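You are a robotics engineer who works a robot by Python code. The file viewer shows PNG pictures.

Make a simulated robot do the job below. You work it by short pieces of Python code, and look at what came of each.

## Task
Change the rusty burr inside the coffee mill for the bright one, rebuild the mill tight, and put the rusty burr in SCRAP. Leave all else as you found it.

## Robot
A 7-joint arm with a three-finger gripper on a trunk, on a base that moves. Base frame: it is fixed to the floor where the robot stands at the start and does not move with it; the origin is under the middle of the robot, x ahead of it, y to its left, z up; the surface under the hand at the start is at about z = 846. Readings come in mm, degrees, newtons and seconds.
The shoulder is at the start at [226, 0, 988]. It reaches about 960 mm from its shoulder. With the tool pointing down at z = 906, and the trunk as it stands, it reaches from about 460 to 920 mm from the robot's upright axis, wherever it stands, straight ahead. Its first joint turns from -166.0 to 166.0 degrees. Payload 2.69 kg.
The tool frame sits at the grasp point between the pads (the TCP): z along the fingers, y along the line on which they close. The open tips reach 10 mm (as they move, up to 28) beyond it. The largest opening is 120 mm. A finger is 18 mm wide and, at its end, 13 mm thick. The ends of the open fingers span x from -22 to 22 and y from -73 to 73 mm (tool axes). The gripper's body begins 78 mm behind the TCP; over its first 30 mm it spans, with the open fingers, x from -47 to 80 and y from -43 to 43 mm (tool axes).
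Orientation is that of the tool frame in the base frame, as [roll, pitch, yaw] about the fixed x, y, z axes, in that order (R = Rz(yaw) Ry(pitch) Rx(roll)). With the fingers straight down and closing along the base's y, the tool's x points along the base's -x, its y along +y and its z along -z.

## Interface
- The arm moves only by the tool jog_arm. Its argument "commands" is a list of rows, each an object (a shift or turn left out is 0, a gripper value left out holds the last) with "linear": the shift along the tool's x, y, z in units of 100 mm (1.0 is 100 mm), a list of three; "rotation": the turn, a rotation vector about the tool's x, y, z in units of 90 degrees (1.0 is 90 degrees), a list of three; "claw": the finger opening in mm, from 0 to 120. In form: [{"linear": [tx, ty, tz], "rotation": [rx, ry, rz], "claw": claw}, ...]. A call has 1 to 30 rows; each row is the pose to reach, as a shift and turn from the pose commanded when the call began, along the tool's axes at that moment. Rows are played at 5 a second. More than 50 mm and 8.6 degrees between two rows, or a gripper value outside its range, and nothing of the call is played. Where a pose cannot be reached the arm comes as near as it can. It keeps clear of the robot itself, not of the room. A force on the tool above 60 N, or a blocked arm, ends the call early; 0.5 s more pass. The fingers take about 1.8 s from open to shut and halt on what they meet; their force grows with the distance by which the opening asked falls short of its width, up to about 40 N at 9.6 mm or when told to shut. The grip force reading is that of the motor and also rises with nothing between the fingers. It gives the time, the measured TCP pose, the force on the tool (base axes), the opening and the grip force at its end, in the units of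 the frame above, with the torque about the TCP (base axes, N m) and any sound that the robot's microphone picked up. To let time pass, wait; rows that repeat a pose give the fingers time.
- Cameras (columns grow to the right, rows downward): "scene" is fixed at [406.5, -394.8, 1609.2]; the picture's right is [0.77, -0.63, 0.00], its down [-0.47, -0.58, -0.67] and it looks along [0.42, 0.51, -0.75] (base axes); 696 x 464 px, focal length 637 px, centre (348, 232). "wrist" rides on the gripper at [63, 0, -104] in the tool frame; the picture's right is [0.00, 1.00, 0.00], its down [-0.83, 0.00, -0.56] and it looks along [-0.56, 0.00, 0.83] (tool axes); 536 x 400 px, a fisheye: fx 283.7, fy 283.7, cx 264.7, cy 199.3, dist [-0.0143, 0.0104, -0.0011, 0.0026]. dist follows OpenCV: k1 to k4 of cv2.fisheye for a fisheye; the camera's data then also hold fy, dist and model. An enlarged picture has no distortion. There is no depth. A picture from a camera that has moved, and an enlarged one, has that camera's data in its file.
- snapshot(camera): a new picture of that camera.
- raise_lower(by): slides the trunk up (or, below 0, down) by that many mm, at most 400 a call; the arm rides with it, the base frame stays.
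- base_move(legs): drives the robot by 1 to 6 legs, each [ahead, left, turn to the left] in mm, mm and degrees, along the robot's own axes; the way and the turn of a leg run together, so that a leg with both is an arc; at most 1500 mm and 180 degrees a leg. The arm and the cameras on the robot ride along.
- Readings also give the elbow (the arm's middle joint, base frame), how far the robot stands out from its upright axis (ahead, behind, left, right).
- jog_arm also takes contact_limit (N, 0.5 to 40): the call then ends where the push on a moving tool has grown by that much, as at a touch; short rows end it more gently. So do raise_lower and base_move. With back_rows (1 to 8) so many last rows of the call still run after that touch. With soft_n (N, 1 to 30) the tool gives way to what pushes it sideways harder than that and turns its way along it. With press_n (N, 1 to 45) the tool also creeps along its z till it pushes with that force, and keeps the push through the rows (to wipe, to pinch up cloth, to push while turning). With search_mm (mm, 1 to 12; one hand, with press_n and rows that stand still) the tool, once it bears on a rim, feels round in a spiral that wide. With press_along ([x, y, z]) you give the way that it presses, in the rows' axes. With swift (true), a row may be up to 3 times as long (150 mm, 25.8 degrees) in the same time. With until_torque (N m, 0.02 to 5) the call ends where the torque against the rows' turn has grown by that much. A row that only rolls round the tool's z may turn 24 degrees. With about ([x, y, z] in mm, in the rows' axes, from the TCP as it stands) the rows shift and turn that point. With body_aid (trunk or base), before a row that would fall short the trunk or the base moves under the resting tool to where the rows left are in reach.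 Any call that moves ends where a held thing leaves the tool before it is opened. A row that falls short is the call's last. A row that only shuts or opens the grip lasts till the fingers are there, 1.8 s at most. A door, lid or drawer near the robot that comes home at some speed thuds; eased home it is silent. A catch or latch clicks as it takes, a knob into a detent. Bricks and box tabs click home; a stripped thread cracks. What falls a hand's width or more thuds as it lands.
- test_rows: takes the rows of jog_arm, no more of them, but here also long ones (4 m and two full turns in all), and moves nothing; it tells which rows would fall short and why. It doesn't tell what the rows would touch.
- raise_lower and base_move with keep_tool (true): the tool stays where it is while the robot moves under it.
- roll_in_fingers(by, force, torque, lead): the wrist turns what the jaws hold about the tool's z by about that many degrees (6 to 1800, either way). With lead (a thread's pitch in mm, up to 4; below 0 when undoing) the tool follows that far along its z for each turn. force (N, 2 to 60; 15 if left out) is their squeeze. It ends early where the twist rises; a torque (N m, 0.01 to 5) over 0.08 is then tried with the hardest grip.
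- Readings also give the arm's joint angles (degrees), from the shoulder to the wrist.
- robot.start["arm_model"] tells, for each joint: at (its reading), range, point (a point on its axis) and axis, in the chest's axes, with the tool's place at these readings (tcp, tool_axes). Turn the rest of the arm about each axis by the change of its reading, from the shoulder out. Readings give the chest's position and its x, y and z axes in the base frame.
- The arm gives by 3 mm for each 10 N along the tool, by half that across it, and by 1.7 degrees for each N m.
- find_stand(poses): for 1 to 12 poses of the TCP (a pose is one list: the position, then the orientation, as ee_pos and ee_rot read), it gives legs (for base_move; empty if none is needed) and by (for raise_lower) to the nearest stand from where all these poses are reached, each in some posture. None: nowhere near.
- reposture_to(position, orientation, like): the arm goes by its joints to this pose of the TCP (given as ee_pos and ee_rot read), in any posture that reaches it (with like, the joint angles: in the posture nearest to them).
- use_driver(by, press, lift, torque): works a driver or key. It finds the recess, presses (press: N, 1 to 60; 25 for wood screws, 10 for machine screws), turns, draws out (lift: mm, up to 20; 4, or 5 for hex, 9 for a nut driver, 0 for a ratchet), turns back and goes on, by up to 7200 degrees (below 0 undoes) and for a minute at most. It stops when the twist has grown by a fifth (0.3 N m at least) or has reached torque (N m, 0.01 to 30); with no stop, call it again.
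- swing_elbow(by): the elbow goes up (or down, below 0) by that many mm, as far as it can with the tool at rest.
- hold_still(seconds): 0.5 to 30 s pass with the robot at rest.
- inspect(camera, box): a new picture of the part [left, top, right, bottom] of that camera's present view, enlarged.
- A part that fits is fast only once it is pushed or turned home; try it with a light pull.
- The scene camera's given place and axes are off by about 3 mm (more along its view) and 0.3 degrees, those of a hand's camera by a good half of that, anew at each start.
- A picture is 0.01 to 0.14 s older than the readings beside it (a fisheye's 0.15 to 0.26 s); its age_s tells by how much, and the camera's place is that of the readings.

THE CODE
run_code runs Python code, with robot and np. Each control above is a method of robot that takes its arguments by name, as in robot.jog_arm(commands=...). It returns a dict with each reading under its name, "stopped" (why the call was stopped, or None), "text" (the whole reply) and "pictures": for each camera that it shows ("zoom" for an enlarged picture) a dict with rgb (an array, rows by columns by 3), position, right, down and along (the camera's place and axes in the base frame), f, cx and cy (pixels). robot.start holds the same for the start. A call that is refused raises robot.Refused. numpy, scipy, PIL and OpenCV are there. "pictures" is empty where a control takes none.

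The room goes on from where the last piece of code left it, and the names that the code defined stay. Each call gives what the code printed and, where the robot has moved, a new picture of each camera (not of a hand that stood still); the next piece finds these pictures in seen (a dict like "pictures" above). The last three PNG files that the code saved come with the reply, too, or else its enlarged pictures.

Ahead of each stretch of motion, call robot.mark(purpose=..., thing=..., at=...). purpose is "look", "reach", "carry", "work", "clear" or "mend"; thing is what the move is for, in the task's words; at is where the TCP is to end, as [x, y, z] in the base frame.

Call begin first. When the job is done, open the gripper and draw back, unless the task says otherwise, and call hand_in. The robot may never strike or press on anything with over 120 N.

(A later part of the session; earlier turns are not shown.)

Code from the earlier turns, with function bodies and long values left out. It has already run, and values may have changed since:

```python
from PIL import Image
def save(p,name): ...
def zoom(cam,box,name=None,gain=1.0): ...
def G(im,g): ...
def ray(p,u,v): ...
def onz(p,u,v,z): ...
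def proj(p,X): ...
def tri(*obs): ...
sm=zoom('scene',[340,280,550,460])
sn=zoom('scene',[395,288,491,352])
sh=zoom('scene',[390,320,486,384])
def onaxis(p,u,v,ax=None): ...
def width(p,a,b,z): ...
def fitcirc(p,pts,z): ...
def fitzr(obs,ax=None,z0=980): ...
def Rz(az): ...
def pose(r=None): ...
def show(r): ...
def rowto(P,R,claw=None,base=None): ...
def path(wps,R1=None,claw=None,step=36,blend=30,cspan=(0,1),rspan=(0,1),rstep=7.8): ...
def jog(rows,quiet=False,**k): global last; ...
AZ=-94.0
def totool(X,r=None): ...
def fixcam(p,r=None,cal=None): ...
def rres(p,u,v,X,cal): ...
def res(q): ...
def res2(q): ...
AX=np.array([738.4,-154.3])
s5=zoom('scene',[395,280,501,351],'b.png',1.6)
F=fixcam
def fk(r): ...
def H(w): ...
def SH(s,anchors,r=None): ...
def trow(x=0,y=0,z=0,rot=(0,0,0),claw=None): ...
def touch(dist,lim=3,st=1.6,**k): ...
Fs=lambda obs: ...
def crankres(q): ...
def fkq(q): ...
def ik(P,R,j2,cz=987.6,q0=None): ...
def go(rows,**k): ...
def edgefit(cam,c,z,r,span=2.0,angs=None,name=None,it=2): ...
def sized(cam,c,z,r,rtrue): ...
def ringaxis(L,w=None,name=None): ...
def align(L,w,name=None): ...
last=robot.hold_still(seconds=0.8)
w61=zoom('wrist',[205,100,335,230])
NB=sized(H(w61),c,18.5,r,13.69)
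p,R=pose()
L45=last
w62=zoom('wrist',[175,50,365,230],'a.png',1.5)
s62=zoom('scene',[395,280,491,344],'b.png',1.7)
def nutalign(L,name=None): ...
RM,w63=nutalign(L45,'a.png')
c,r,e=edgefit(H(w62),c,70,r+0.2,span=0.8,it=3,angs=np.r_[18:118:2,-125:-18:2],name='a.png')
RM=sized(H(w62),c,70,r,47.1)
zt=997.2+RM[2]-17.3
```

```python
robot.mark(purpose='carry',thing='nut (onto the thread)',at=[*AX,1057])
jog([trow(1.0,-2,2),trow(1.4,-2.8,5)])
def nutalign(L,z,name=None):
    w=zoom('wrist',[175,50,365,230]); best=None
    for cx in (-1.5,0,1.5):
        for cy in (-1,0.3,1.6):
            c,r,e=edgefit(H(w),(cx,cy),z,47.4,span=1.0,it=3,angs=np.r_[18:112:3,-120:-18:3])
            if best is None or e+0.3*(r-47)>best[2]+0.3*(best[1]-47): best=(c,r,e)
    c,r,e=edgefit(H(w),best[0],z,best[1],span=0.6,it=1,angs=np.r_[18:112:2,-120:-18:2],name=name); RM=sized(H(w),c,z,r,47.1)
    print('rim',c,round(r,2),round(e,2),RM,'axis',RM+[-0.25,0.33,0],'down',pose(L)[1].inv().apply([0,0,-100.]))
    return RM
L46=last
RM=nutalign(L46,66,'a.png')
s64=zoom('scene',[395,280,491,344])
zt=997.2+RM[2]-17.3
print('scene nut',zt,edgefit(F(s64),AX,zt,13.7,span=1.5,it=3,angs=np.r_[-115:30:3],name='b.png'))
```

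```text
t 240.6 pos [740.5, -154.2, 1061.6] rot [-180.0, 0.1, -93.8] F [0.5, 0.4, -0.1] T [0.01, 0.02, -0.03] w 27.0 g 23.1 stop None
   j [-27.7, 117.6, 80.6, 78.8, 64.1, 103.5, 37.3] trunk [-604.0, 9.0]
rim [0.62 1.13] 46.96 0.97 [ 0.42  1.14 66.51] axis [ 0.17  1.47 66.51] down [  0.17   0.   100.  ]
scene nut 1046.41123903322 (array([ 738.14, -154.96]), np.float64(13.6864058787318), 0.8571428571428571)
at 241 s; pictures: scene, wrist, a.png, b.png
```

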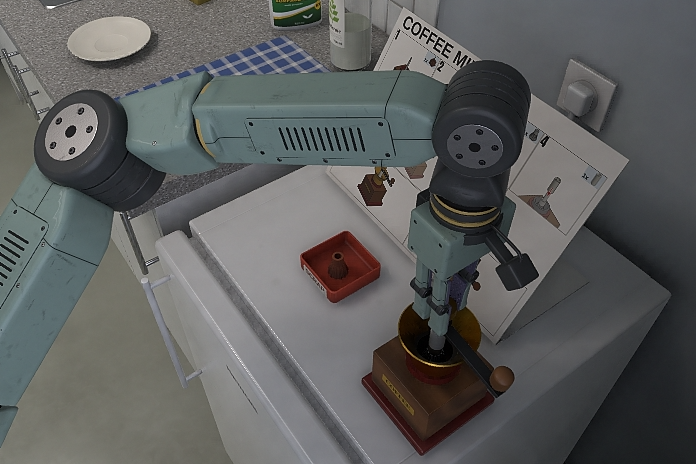

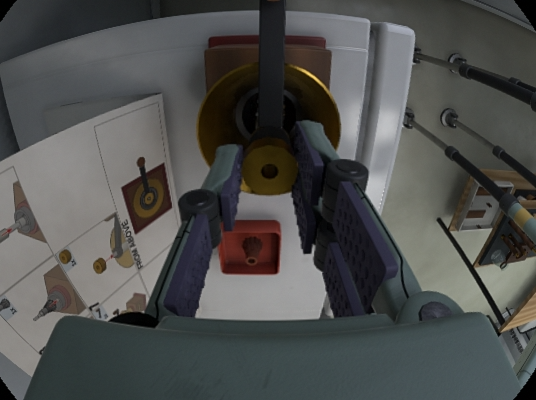

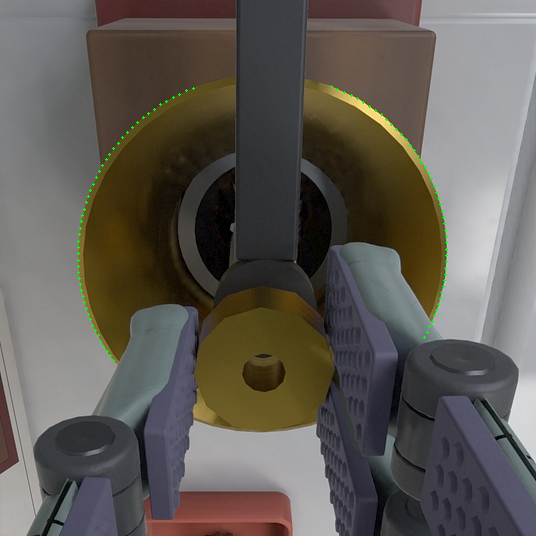

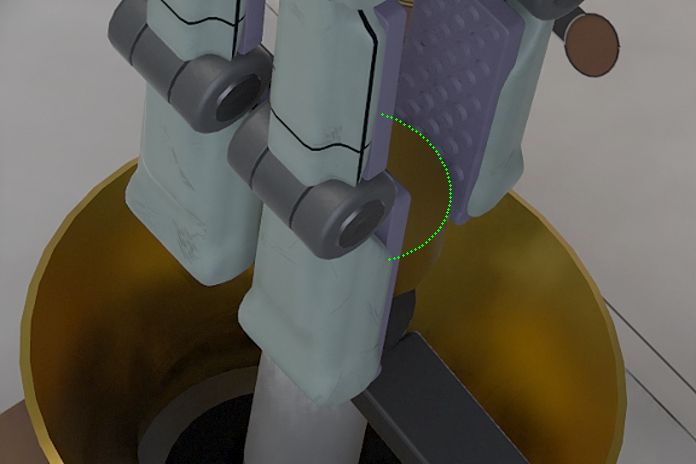

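```python
jog([trow(0.3,0.7,z) for z in np.linspace(1,11,9)],contact_limit=4)
L47=last
RM=nutalign(L47,L47['ee_pos'][2]-995.5)
w65=zoom('wrist',[225,125,315,215],'a.png',1.6)
s65=zoom('scene',[395,280,491,344])
zt=997.2+RM[2]-17.3
print('scene nut',zt,edgefit(F(s65),AX,zt,13.7,span=1.5,it=3,angs=np.r_[-115:30:3],name='b.png'))
```

```text
t 242.4 pos [738.7, -155.8, 1056.5] rot [-179.9, 0.1, -93.8] F [1.9, -0.4, 0.3] T [0.01, -0.05, 0.0] w 27.0 g 24.2 stop stopped in row 6: the force on the tool changed by as much as was asked; the commanded pose now lies on the row's line, as far along as the tool got
   j [-28.1, 117.1, 80.7, 79.9, 64.4, 102.8, 36.8] trunk [-604.0, 10.0]
   > stopped in row 6: the force on the tool changed by as much as was asked; the commanded pose now lies on the row's line, as far along as the tool got
rim [-1.12  0.66] 47.71 0.97 [-0.27  0.61 58.87] axis [-0.52  0.94 58.87] down [  0.17   0.17 100.  ]
scene nut 1038.7712323298558 (array([ 738.14, -154.37]), np.float64(13.798889266322512), 0.7551020408163265)
at 242 s; pictures: scene, wrist, a.png, b.png
```

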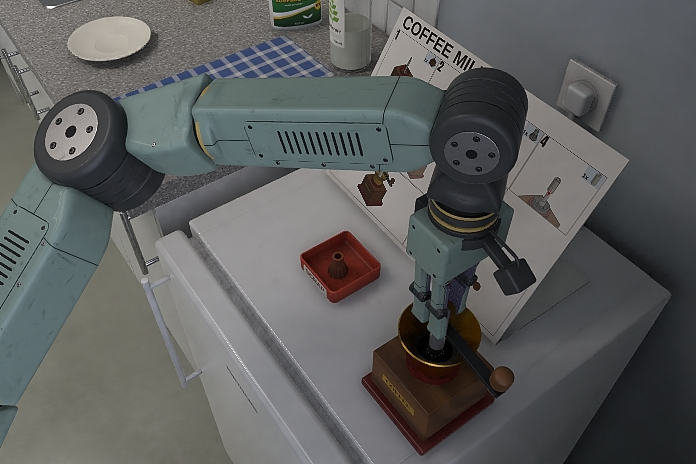

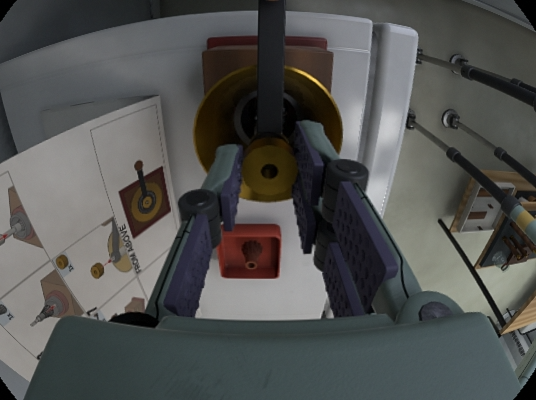

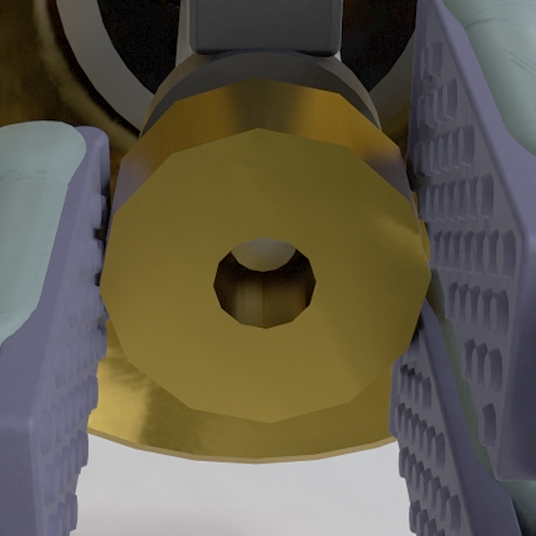

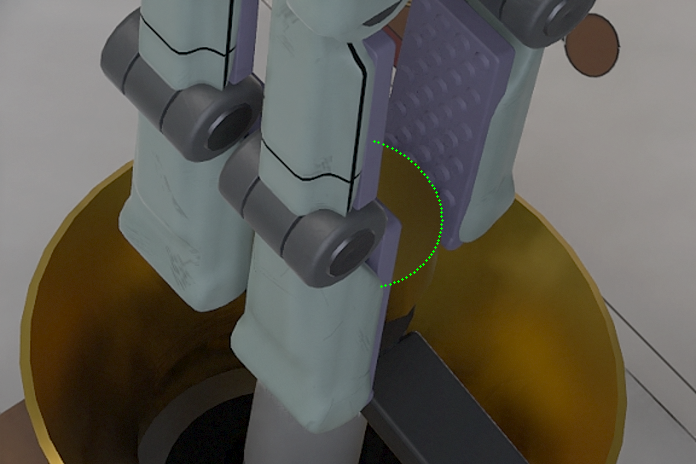

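```python
robot.mark(purpose='work',thing='nut (screw it on tight)',at=[*AX,1051])
last=robot.roll_in_fingers(by=540,force=15,lead=1.25); show(last)
L48=last
w66=zoom('wrist',[205,110,335,240],'a.png',1.6)
s66=zoom('scene',[395,280,501,351],'b.png',1.6)
```

```text
t 265.8 pos [739.0, -157.1, 1052.3] rot [-179.8, 0.2, -94.3] F [0.6, -0.2, -0.7] T [0.03, 0.01, 0.0] w 40.6 g 0.0 stop None
   j [-27.5, 114.2, 77.6, 80.3, 67.7, 105.1, 36.0] trunk [-604.0, 10.0]
   > mean force: [-0.35, -0.07, -0.06]
   > fingers rolled: 540.0
   > strokes: 5
at 266 s; pictures: scene, wrist, a.png, b.png
```

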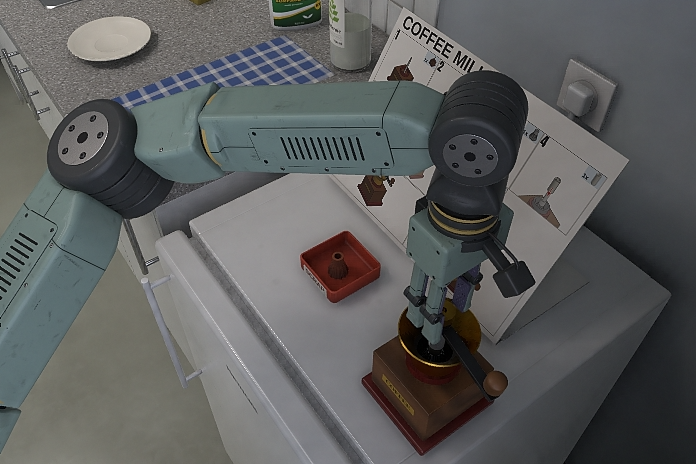

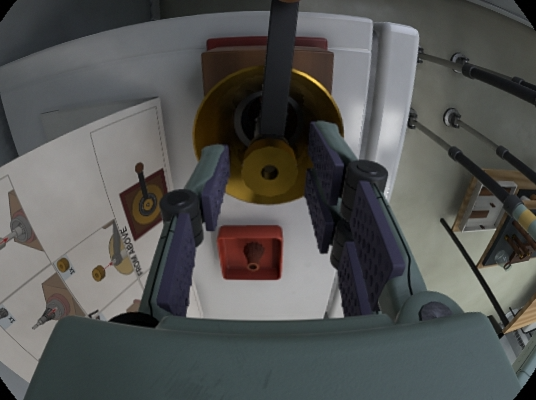

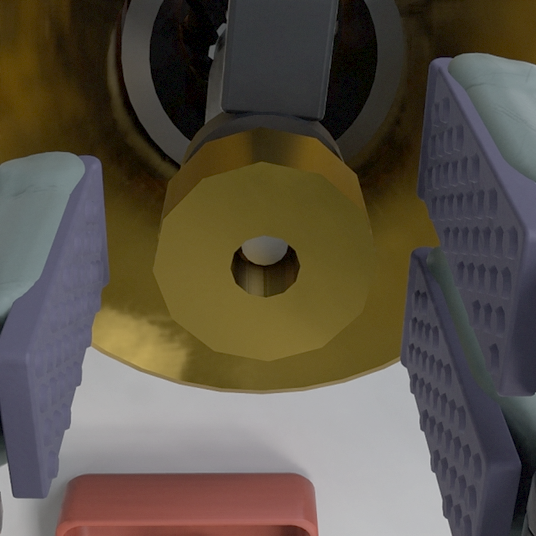

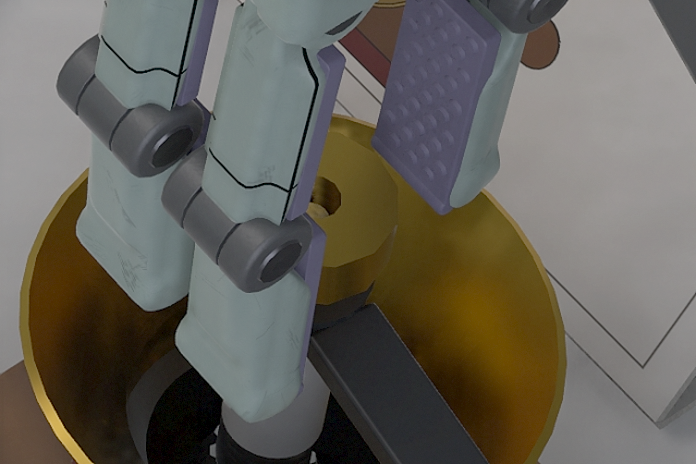

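```python
print(onaxis(F(s66),316,196))
robot.mark(purpose='work',thing='nut (screw it on tight)',at=[*AX,1051])
last=robot.roll_in_fingers(by=720,force=15,lead=1.25); show(last)
L49=last
w67=zoom('wrist',[205,110,335,240],'a.png',1.6)
s67=zoom('scene',[395,280,501,351],'b.png',1.6)
```

```text
[ 738.48 -154.41 1036.88]
t 295.3 pos [739.5, -155.7, 1048.9] rot [-179.6, 0.8, -94.5] F [0.5, 0.7, 1.0] T [0.01, 0.0, 0.01] w 40.5 g 0.0 stop None
   j [-27.3, 113.3, 77.0, 80.8, 69.1, 105.9, 35.5] trunk [-604.0, 10.0]
   > mean force: [0.18, 0.43, -0.07]
   > fingers rolled: 720.0
   > strokes: 6
at 295 s; pictures: scene, wrist, a.png, b.png
```

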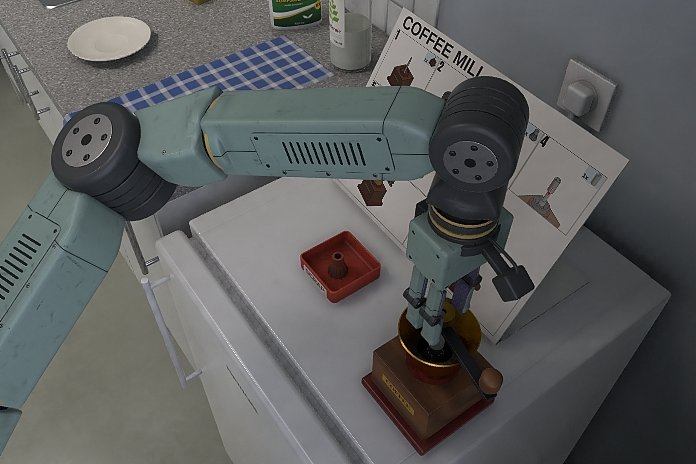

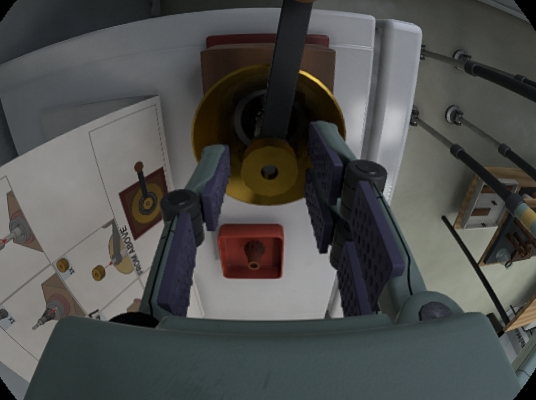

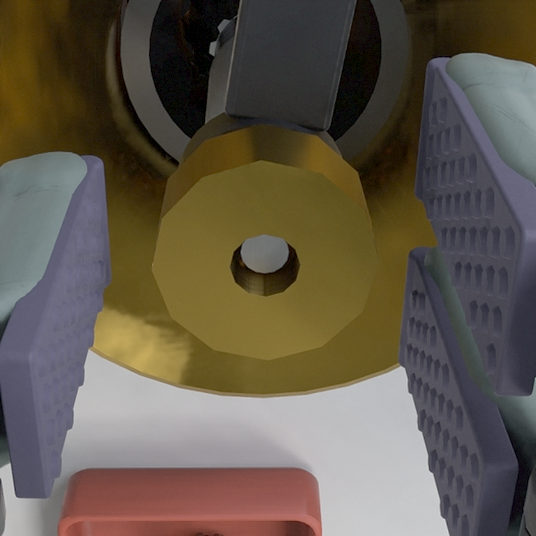

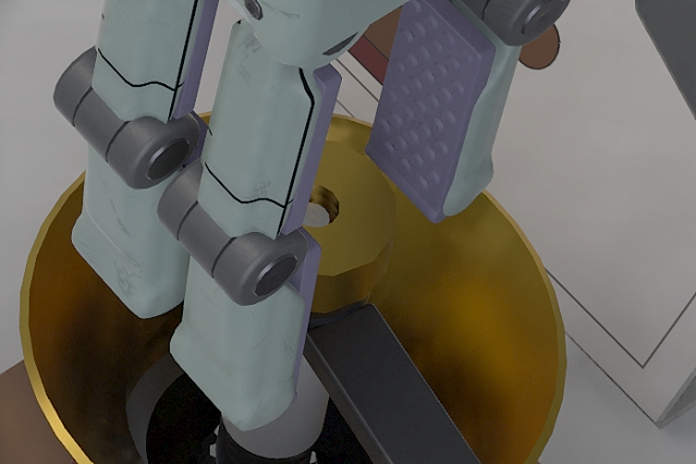

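```python
last=robot.roll_in_fingers(by=480,force=15,lead=1.25); show(last)
L50=last
w68=zoom('wrist',[205,110,335,240],'a.png',1.6)
s68=zoom('scene',[395,280,501,351],'b.png',1.6)
s68b=zoom('scene',[340,280,550,460],'c.png',1.4)
```

```text
t 320.1 pos [739.2, -154.4, 1048.1] rot [179.8, -0.8, 60.8] F [0.4, 0.7, 0.8] T [-0.01, 0.01, -0.01] w 40.5 g 0.1 stop it turns too hard, or the strokes slip, at about 0.38 N m
   j [-29.1, 124.5, 89.7, 81.3, 56.7, 95.3, -114.6] trunk [-604.0, 10.0]
   > mean force: [0.11, 0.22, 0.07]
   > fingers rolled: 204.0
   > strokes: 6
   > stopped: it turns too hard, or the strokes slip, at about 0.38 N m
at 320 s; pictures: scene, wrist, a.png, b.png, c.png
```

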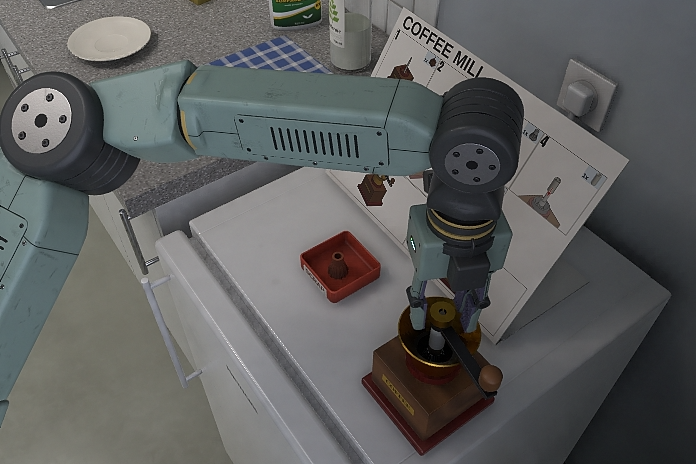

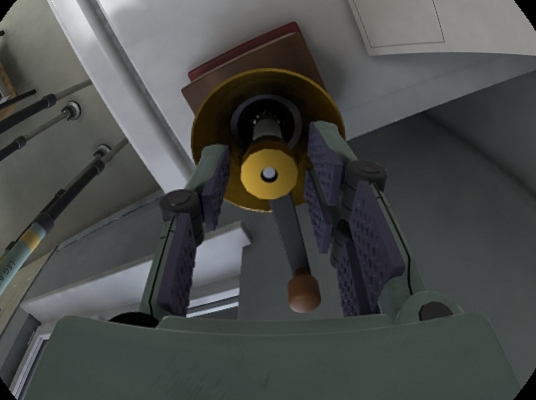

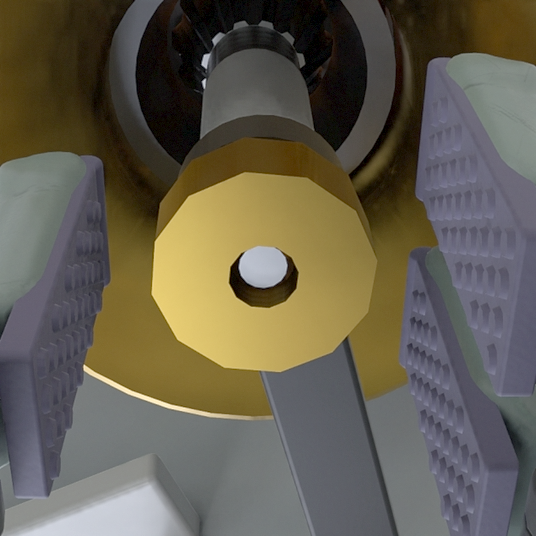

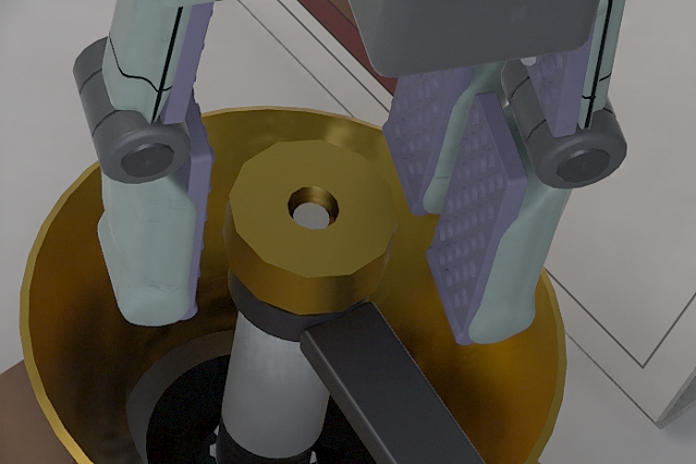

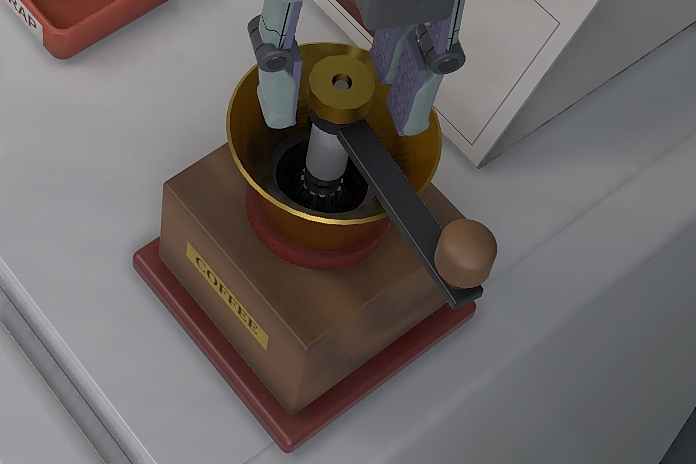

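```python
s69=zoom('scene',[395,288,491,352])
for nm,s_ in (('start',sn),('start2',s5),('now',s69),('now2',s68)):
    c,r,e=edgefit(F(s_),AX,1034,4.2,span=0.5,it=2,angs=np.arange(0,360,3))
    uv=proj(F(s_),[*c,1034])[0]; print(nm,c,r,e,onaxis(F(s_),*uv))
Image.fromarray(np.hstack([G(sn['rgb'],1.6)[70:370,220:470],G(s69['rgb'],1.6)[70:370,220:470]])).resize((1500,900)).save('a.png')
s70=zoom('scene',[420,345,516,409],'b.png',1.6)
```

```text
start [ 738.14 -154.51] 4.250728641324887 0.95 [ 738.43 -154.34 1033.55]
start2 [ 738.17 -154.57] 4.190712060079289 0.775 [ 738.46 -154.39 1033.54]
now [ 738.12 -154.47] 4.255705719270451 0.9083333333333333 [ 738.4  -154.3  1033.57]
now2 [ 738.11 -154.46] 4.254484259611574 0.9166666666666666 [ 738.39 -154.29 1033.56]
at 320 s; pictures: a.png, b.png
```

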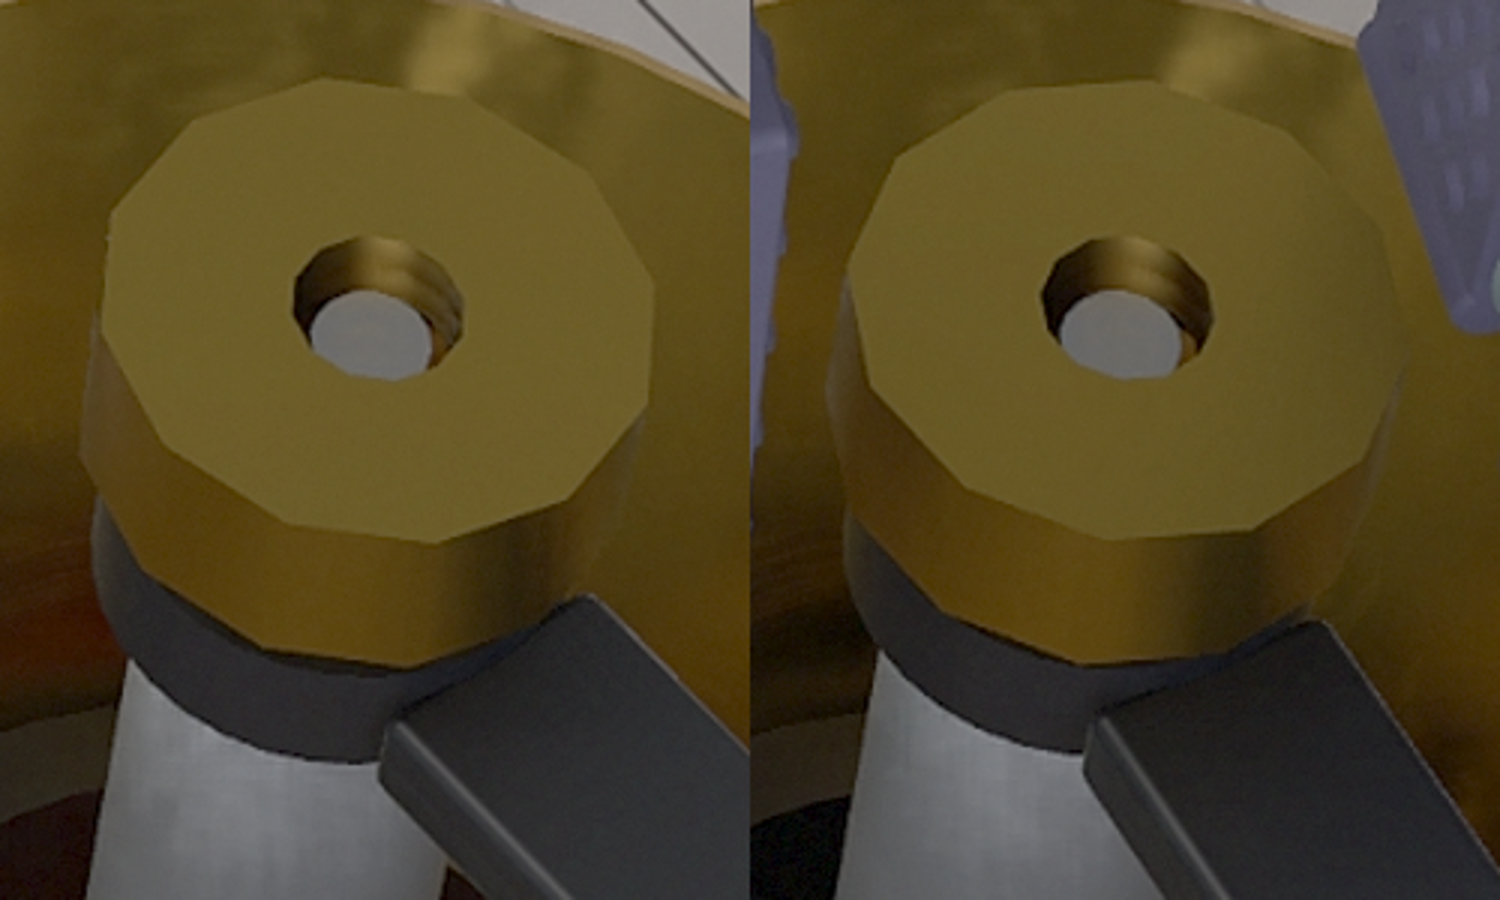

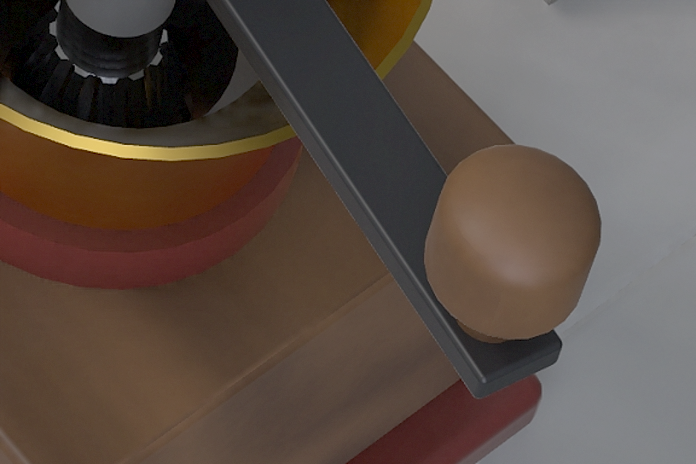

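```python
c,r,e=edgefit(H(w68),(-1,0.4),16,13.7,span=2,it=3); NB=sized(H(w68),c,16,r,13.69); print('nut',NB,e)
robot.mark(purpose='work',thing='nut (nip it tight)',at=[*AX,1049])
jog([trow(claw=21)]*2)
jog([trow(rot=(0,0,a)) for a in np.linspace(0.8,24,28)],until_torque=0.5)
L51=last
s71=zoom('scene',[395,288,491,352])
Image.fromarray(np.hstack([G(s_['rgb'],1.6)[70:370,220:470] for s_ in (sn,s69,s71)])).resize((1500,600)).save('a.png')
```

```text
nut [-0.94  0.37 14.35] 0.8777777777777778
t 321.1 pos [739.2, -154.3, 1048.1] rot [179.9, -0.8, 61.0] F [0.1, 1.1, 0.6] T [0.02, 0.02, 0.03] w 26.8 g 20.7 stop None
   j [-29.1, 124.5, 89.7, 81.3, 56.6, 95.3, -114.6] trunk [-604.0, 10.0]
   > mean force: [-0.13, 0.17, 0.22]
t 328.6 pos [739.1, -154.4, 1048.0] rot [179.9, -0.8, 37.2] F [-0.1, 1.5, 0.4] T [0.01, -0.03, 0.22] w 26.8 g 20.4 stop None
   j [-28.1, 114.4, 78.3, 81.4, 67.7, 104.1, -95.9] trunk [-604.0, 10.0]
at 329 s; pictures: scene, wrist, a.png
```

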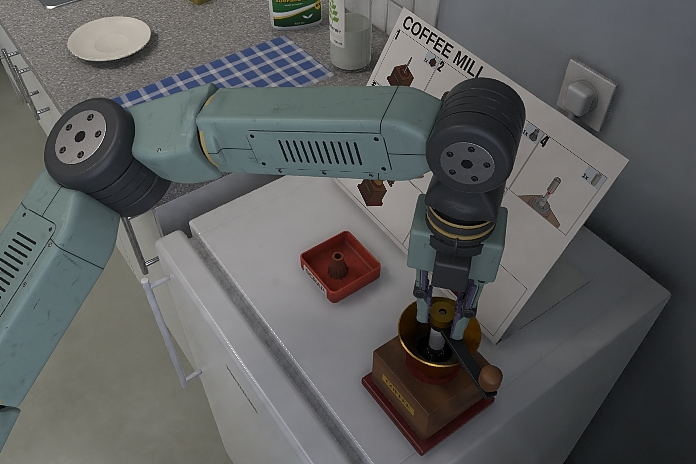

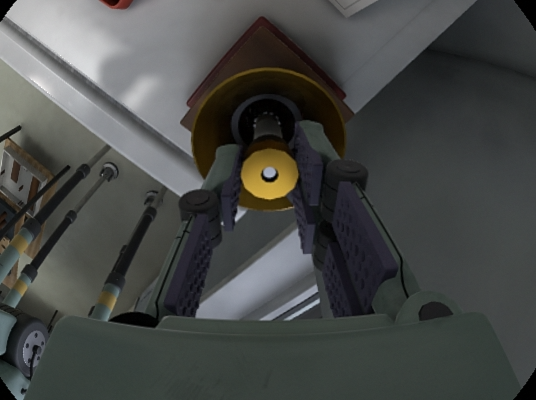

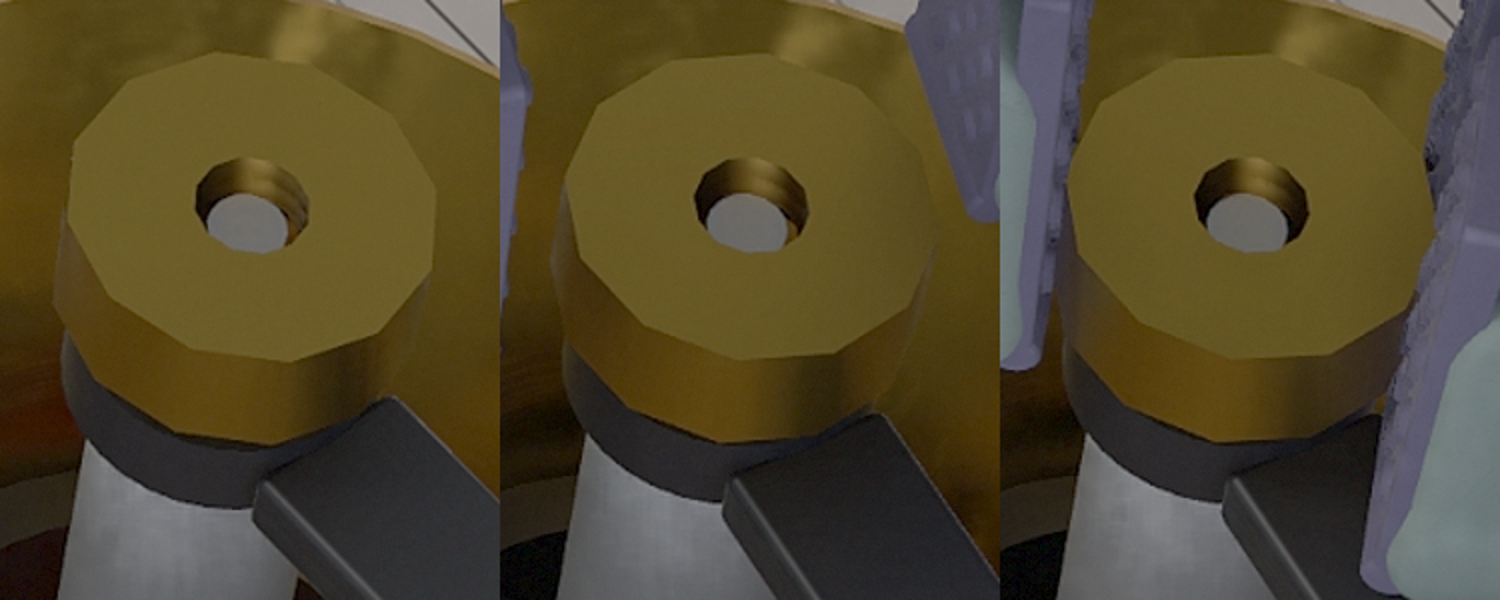

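```python
jog([trow(claw=0)])
jog([trow(rot=(0,0,a)) for a in np.linspace(1,16,16)],until_torque=0.3)
L52=last
s72=zoom('scene',[395,288,491,352])
Image.fromarray(np.hstack([G(s_['rgb'],1.6)[70:370,220:470] for s_ in (sn,s71,s72)])).resize((1500,600)).save('a.png')
```

```text
t 329.1 pos [739.1, -154.4, 1048.0] rot [179.9, -0.8, 37.2] F [0.8, 0.5, 0.1] T [0.05, -0.03, -0.02] w 26.8 g 38.5 stop None
   j [-28.1, 114.4, 78.3, 81.4, 67.7, 104.1, -95.9] trunk [-604.0, 10.0]
   > mean force: [0.68, 1.43, 0.14]
t 330.1 pos [739.0, -154.5, 1048.0] rot [-180.0, -0.7, 36.5] F [0.9, 0.1, 1.7] T [-0.02, 0.08, -0.14] w 26.8 g 38.5 stop stopped in row 3: the torque grew by the amount asked; the commanded pose is now the measured one
   j [-28.0, 114.4, 78.3, 81.3, 67.6, 104.3, -95.0] trunk [-603.0, 10.0]
   > stopped in row 3: the torque grew by the amount asked; the commanded pose is now the measured one
at 330 s; pictures: scene, wrist, a.png
```

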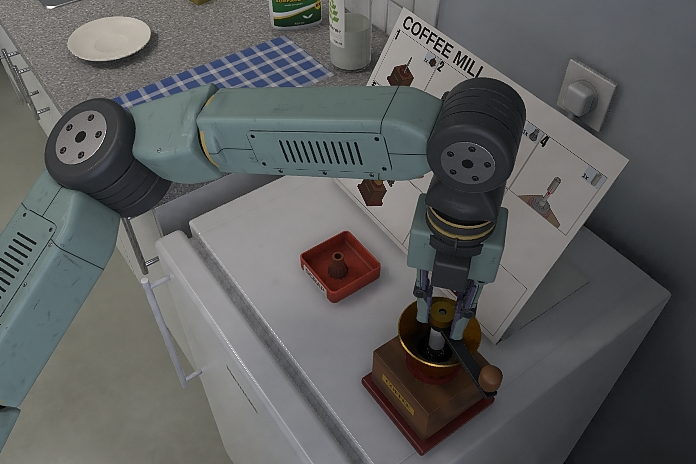

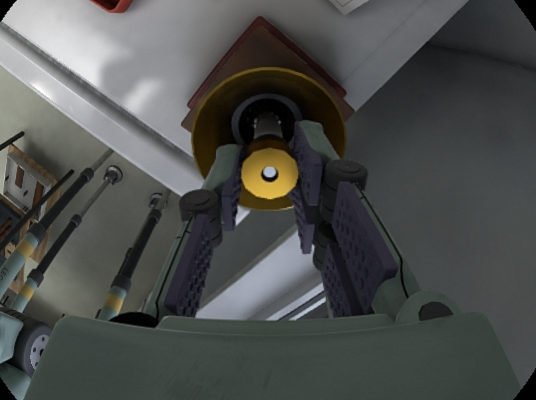

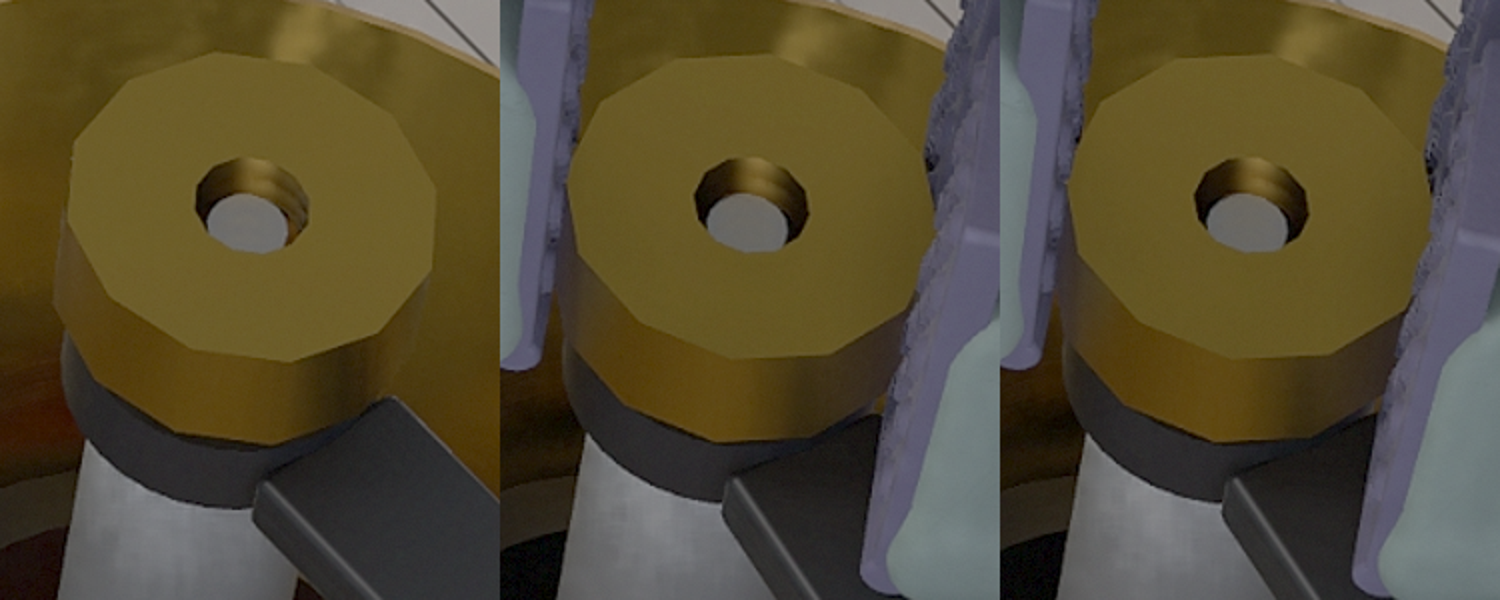

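```python
robot.mark(purpose='clear',thing='coffee mill',at=[640,-50,1105])
jog([trow(claw=48)])
p,R=pose()
go(path([[p[0],p[1],1112],[640,-50,1105]],Rz(36.5),claw=80,blend=30,step=28))
e1=zoom('scene',[340,280,550,460]); 
Image.fromarray(np.hstack([G(sm['rgb'],1.5),G(e1['rgb'],1.5)])).save('a.png')
e2=zoom('scene',[285,222,405,312],'b.png',1.4)
e3=zoom('scene',[390,320,486,384]); e4=zoom('scene',[395,288,491,352])
Image.fromarray(np.vstack([np.hstack([G(sn['rgb'],1.7),G(e4['rgb'],1.7)]),np.hstack([G(sh['rgb'],1.7),G(e3['rgb'],1.7)])])).save('c.png')
print('rim',edgefit(F(e4),AX,997.2,47.3,span=0.8),edgefit(F(sn),AX,997.2,47.3,span=0.8))
c,r,e=edgefit(F(e4),AX,1034,4.2,span=0.5,it=2,angs=np.arange(0,360,3)); print('nut top',onaxis(F(e4),*proj(F(e4),[*c,1034])[0]))
```

```text
t 330.9 pos [739.1, -154.4, 1048.0] rot [180.0, -0.8, 36.8] F [0.4, -0.2, 0.9] T [0.0, -0.01, -0.03] w 47.3 g 0.0 stop None
   j [-28.0, 114.4, 78.4, 81.3, 67.6, 104.2, -95.5] trunk [-603.0, 10.0]
   > mean force: [-0.12, -0.11, -0.2]
t 333.3 pos [639.0, -50.5, 1104.4] rot [179.7, -0.1, 36.5] F [0.1, 0.3, 0.1] T [-0.01, -0.03, -0.03] w 80.3 g 0.1 stop None
   j [-51.0, 116.1, 62.4, 99.2, 57.9, 109.6, -97.0] trunk [-603.0, 10.0]
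rim (array([ 738.66, -154.46]), np.float64(47.06269946584331), 0.9682539682539683) (array([ 738.45, -154.2 ]), np.float64(47.057126940881425), 0.9523809523809523)
nut top [ 738.4  -154.31 1033.57]
at 333 s; pictures: scene, wrist, a.png, b.png, c.png
```

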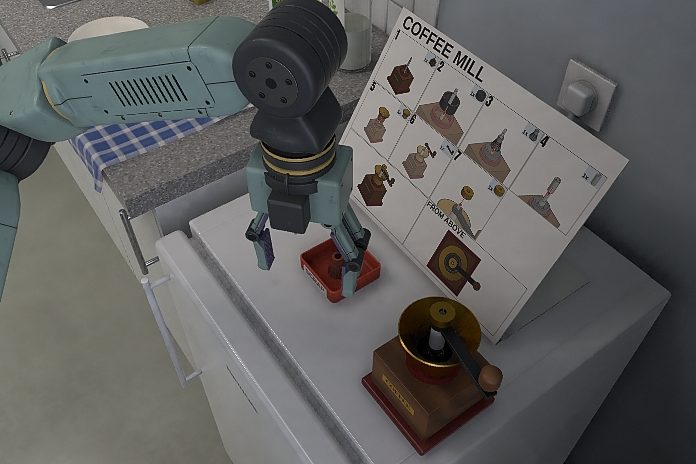

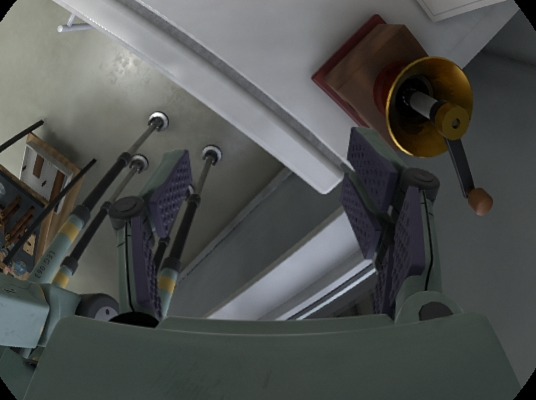

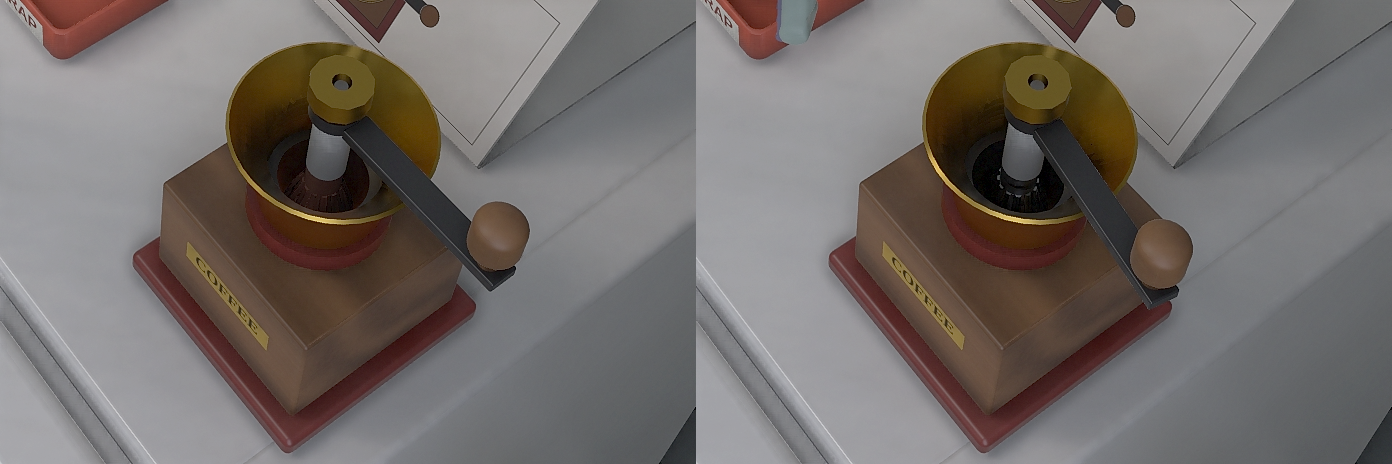

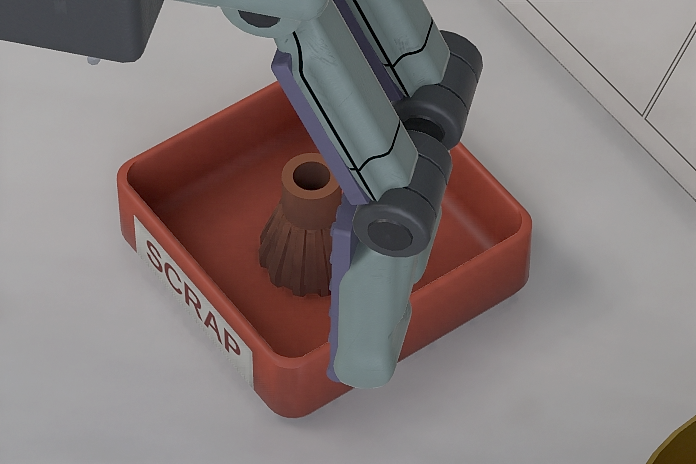

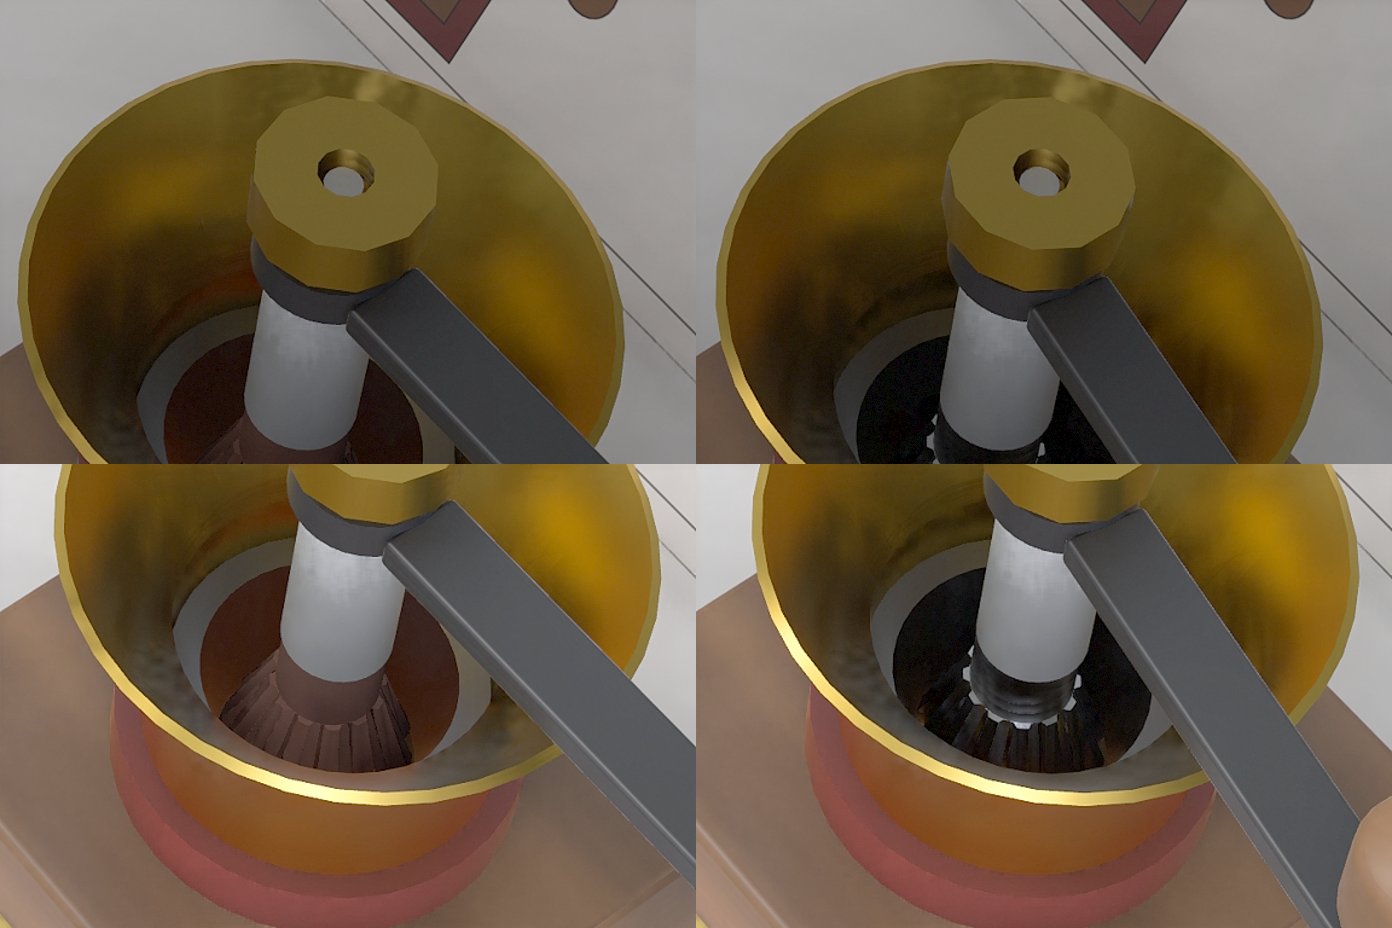

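Request:
hand_in()

```text
Handed in.
```

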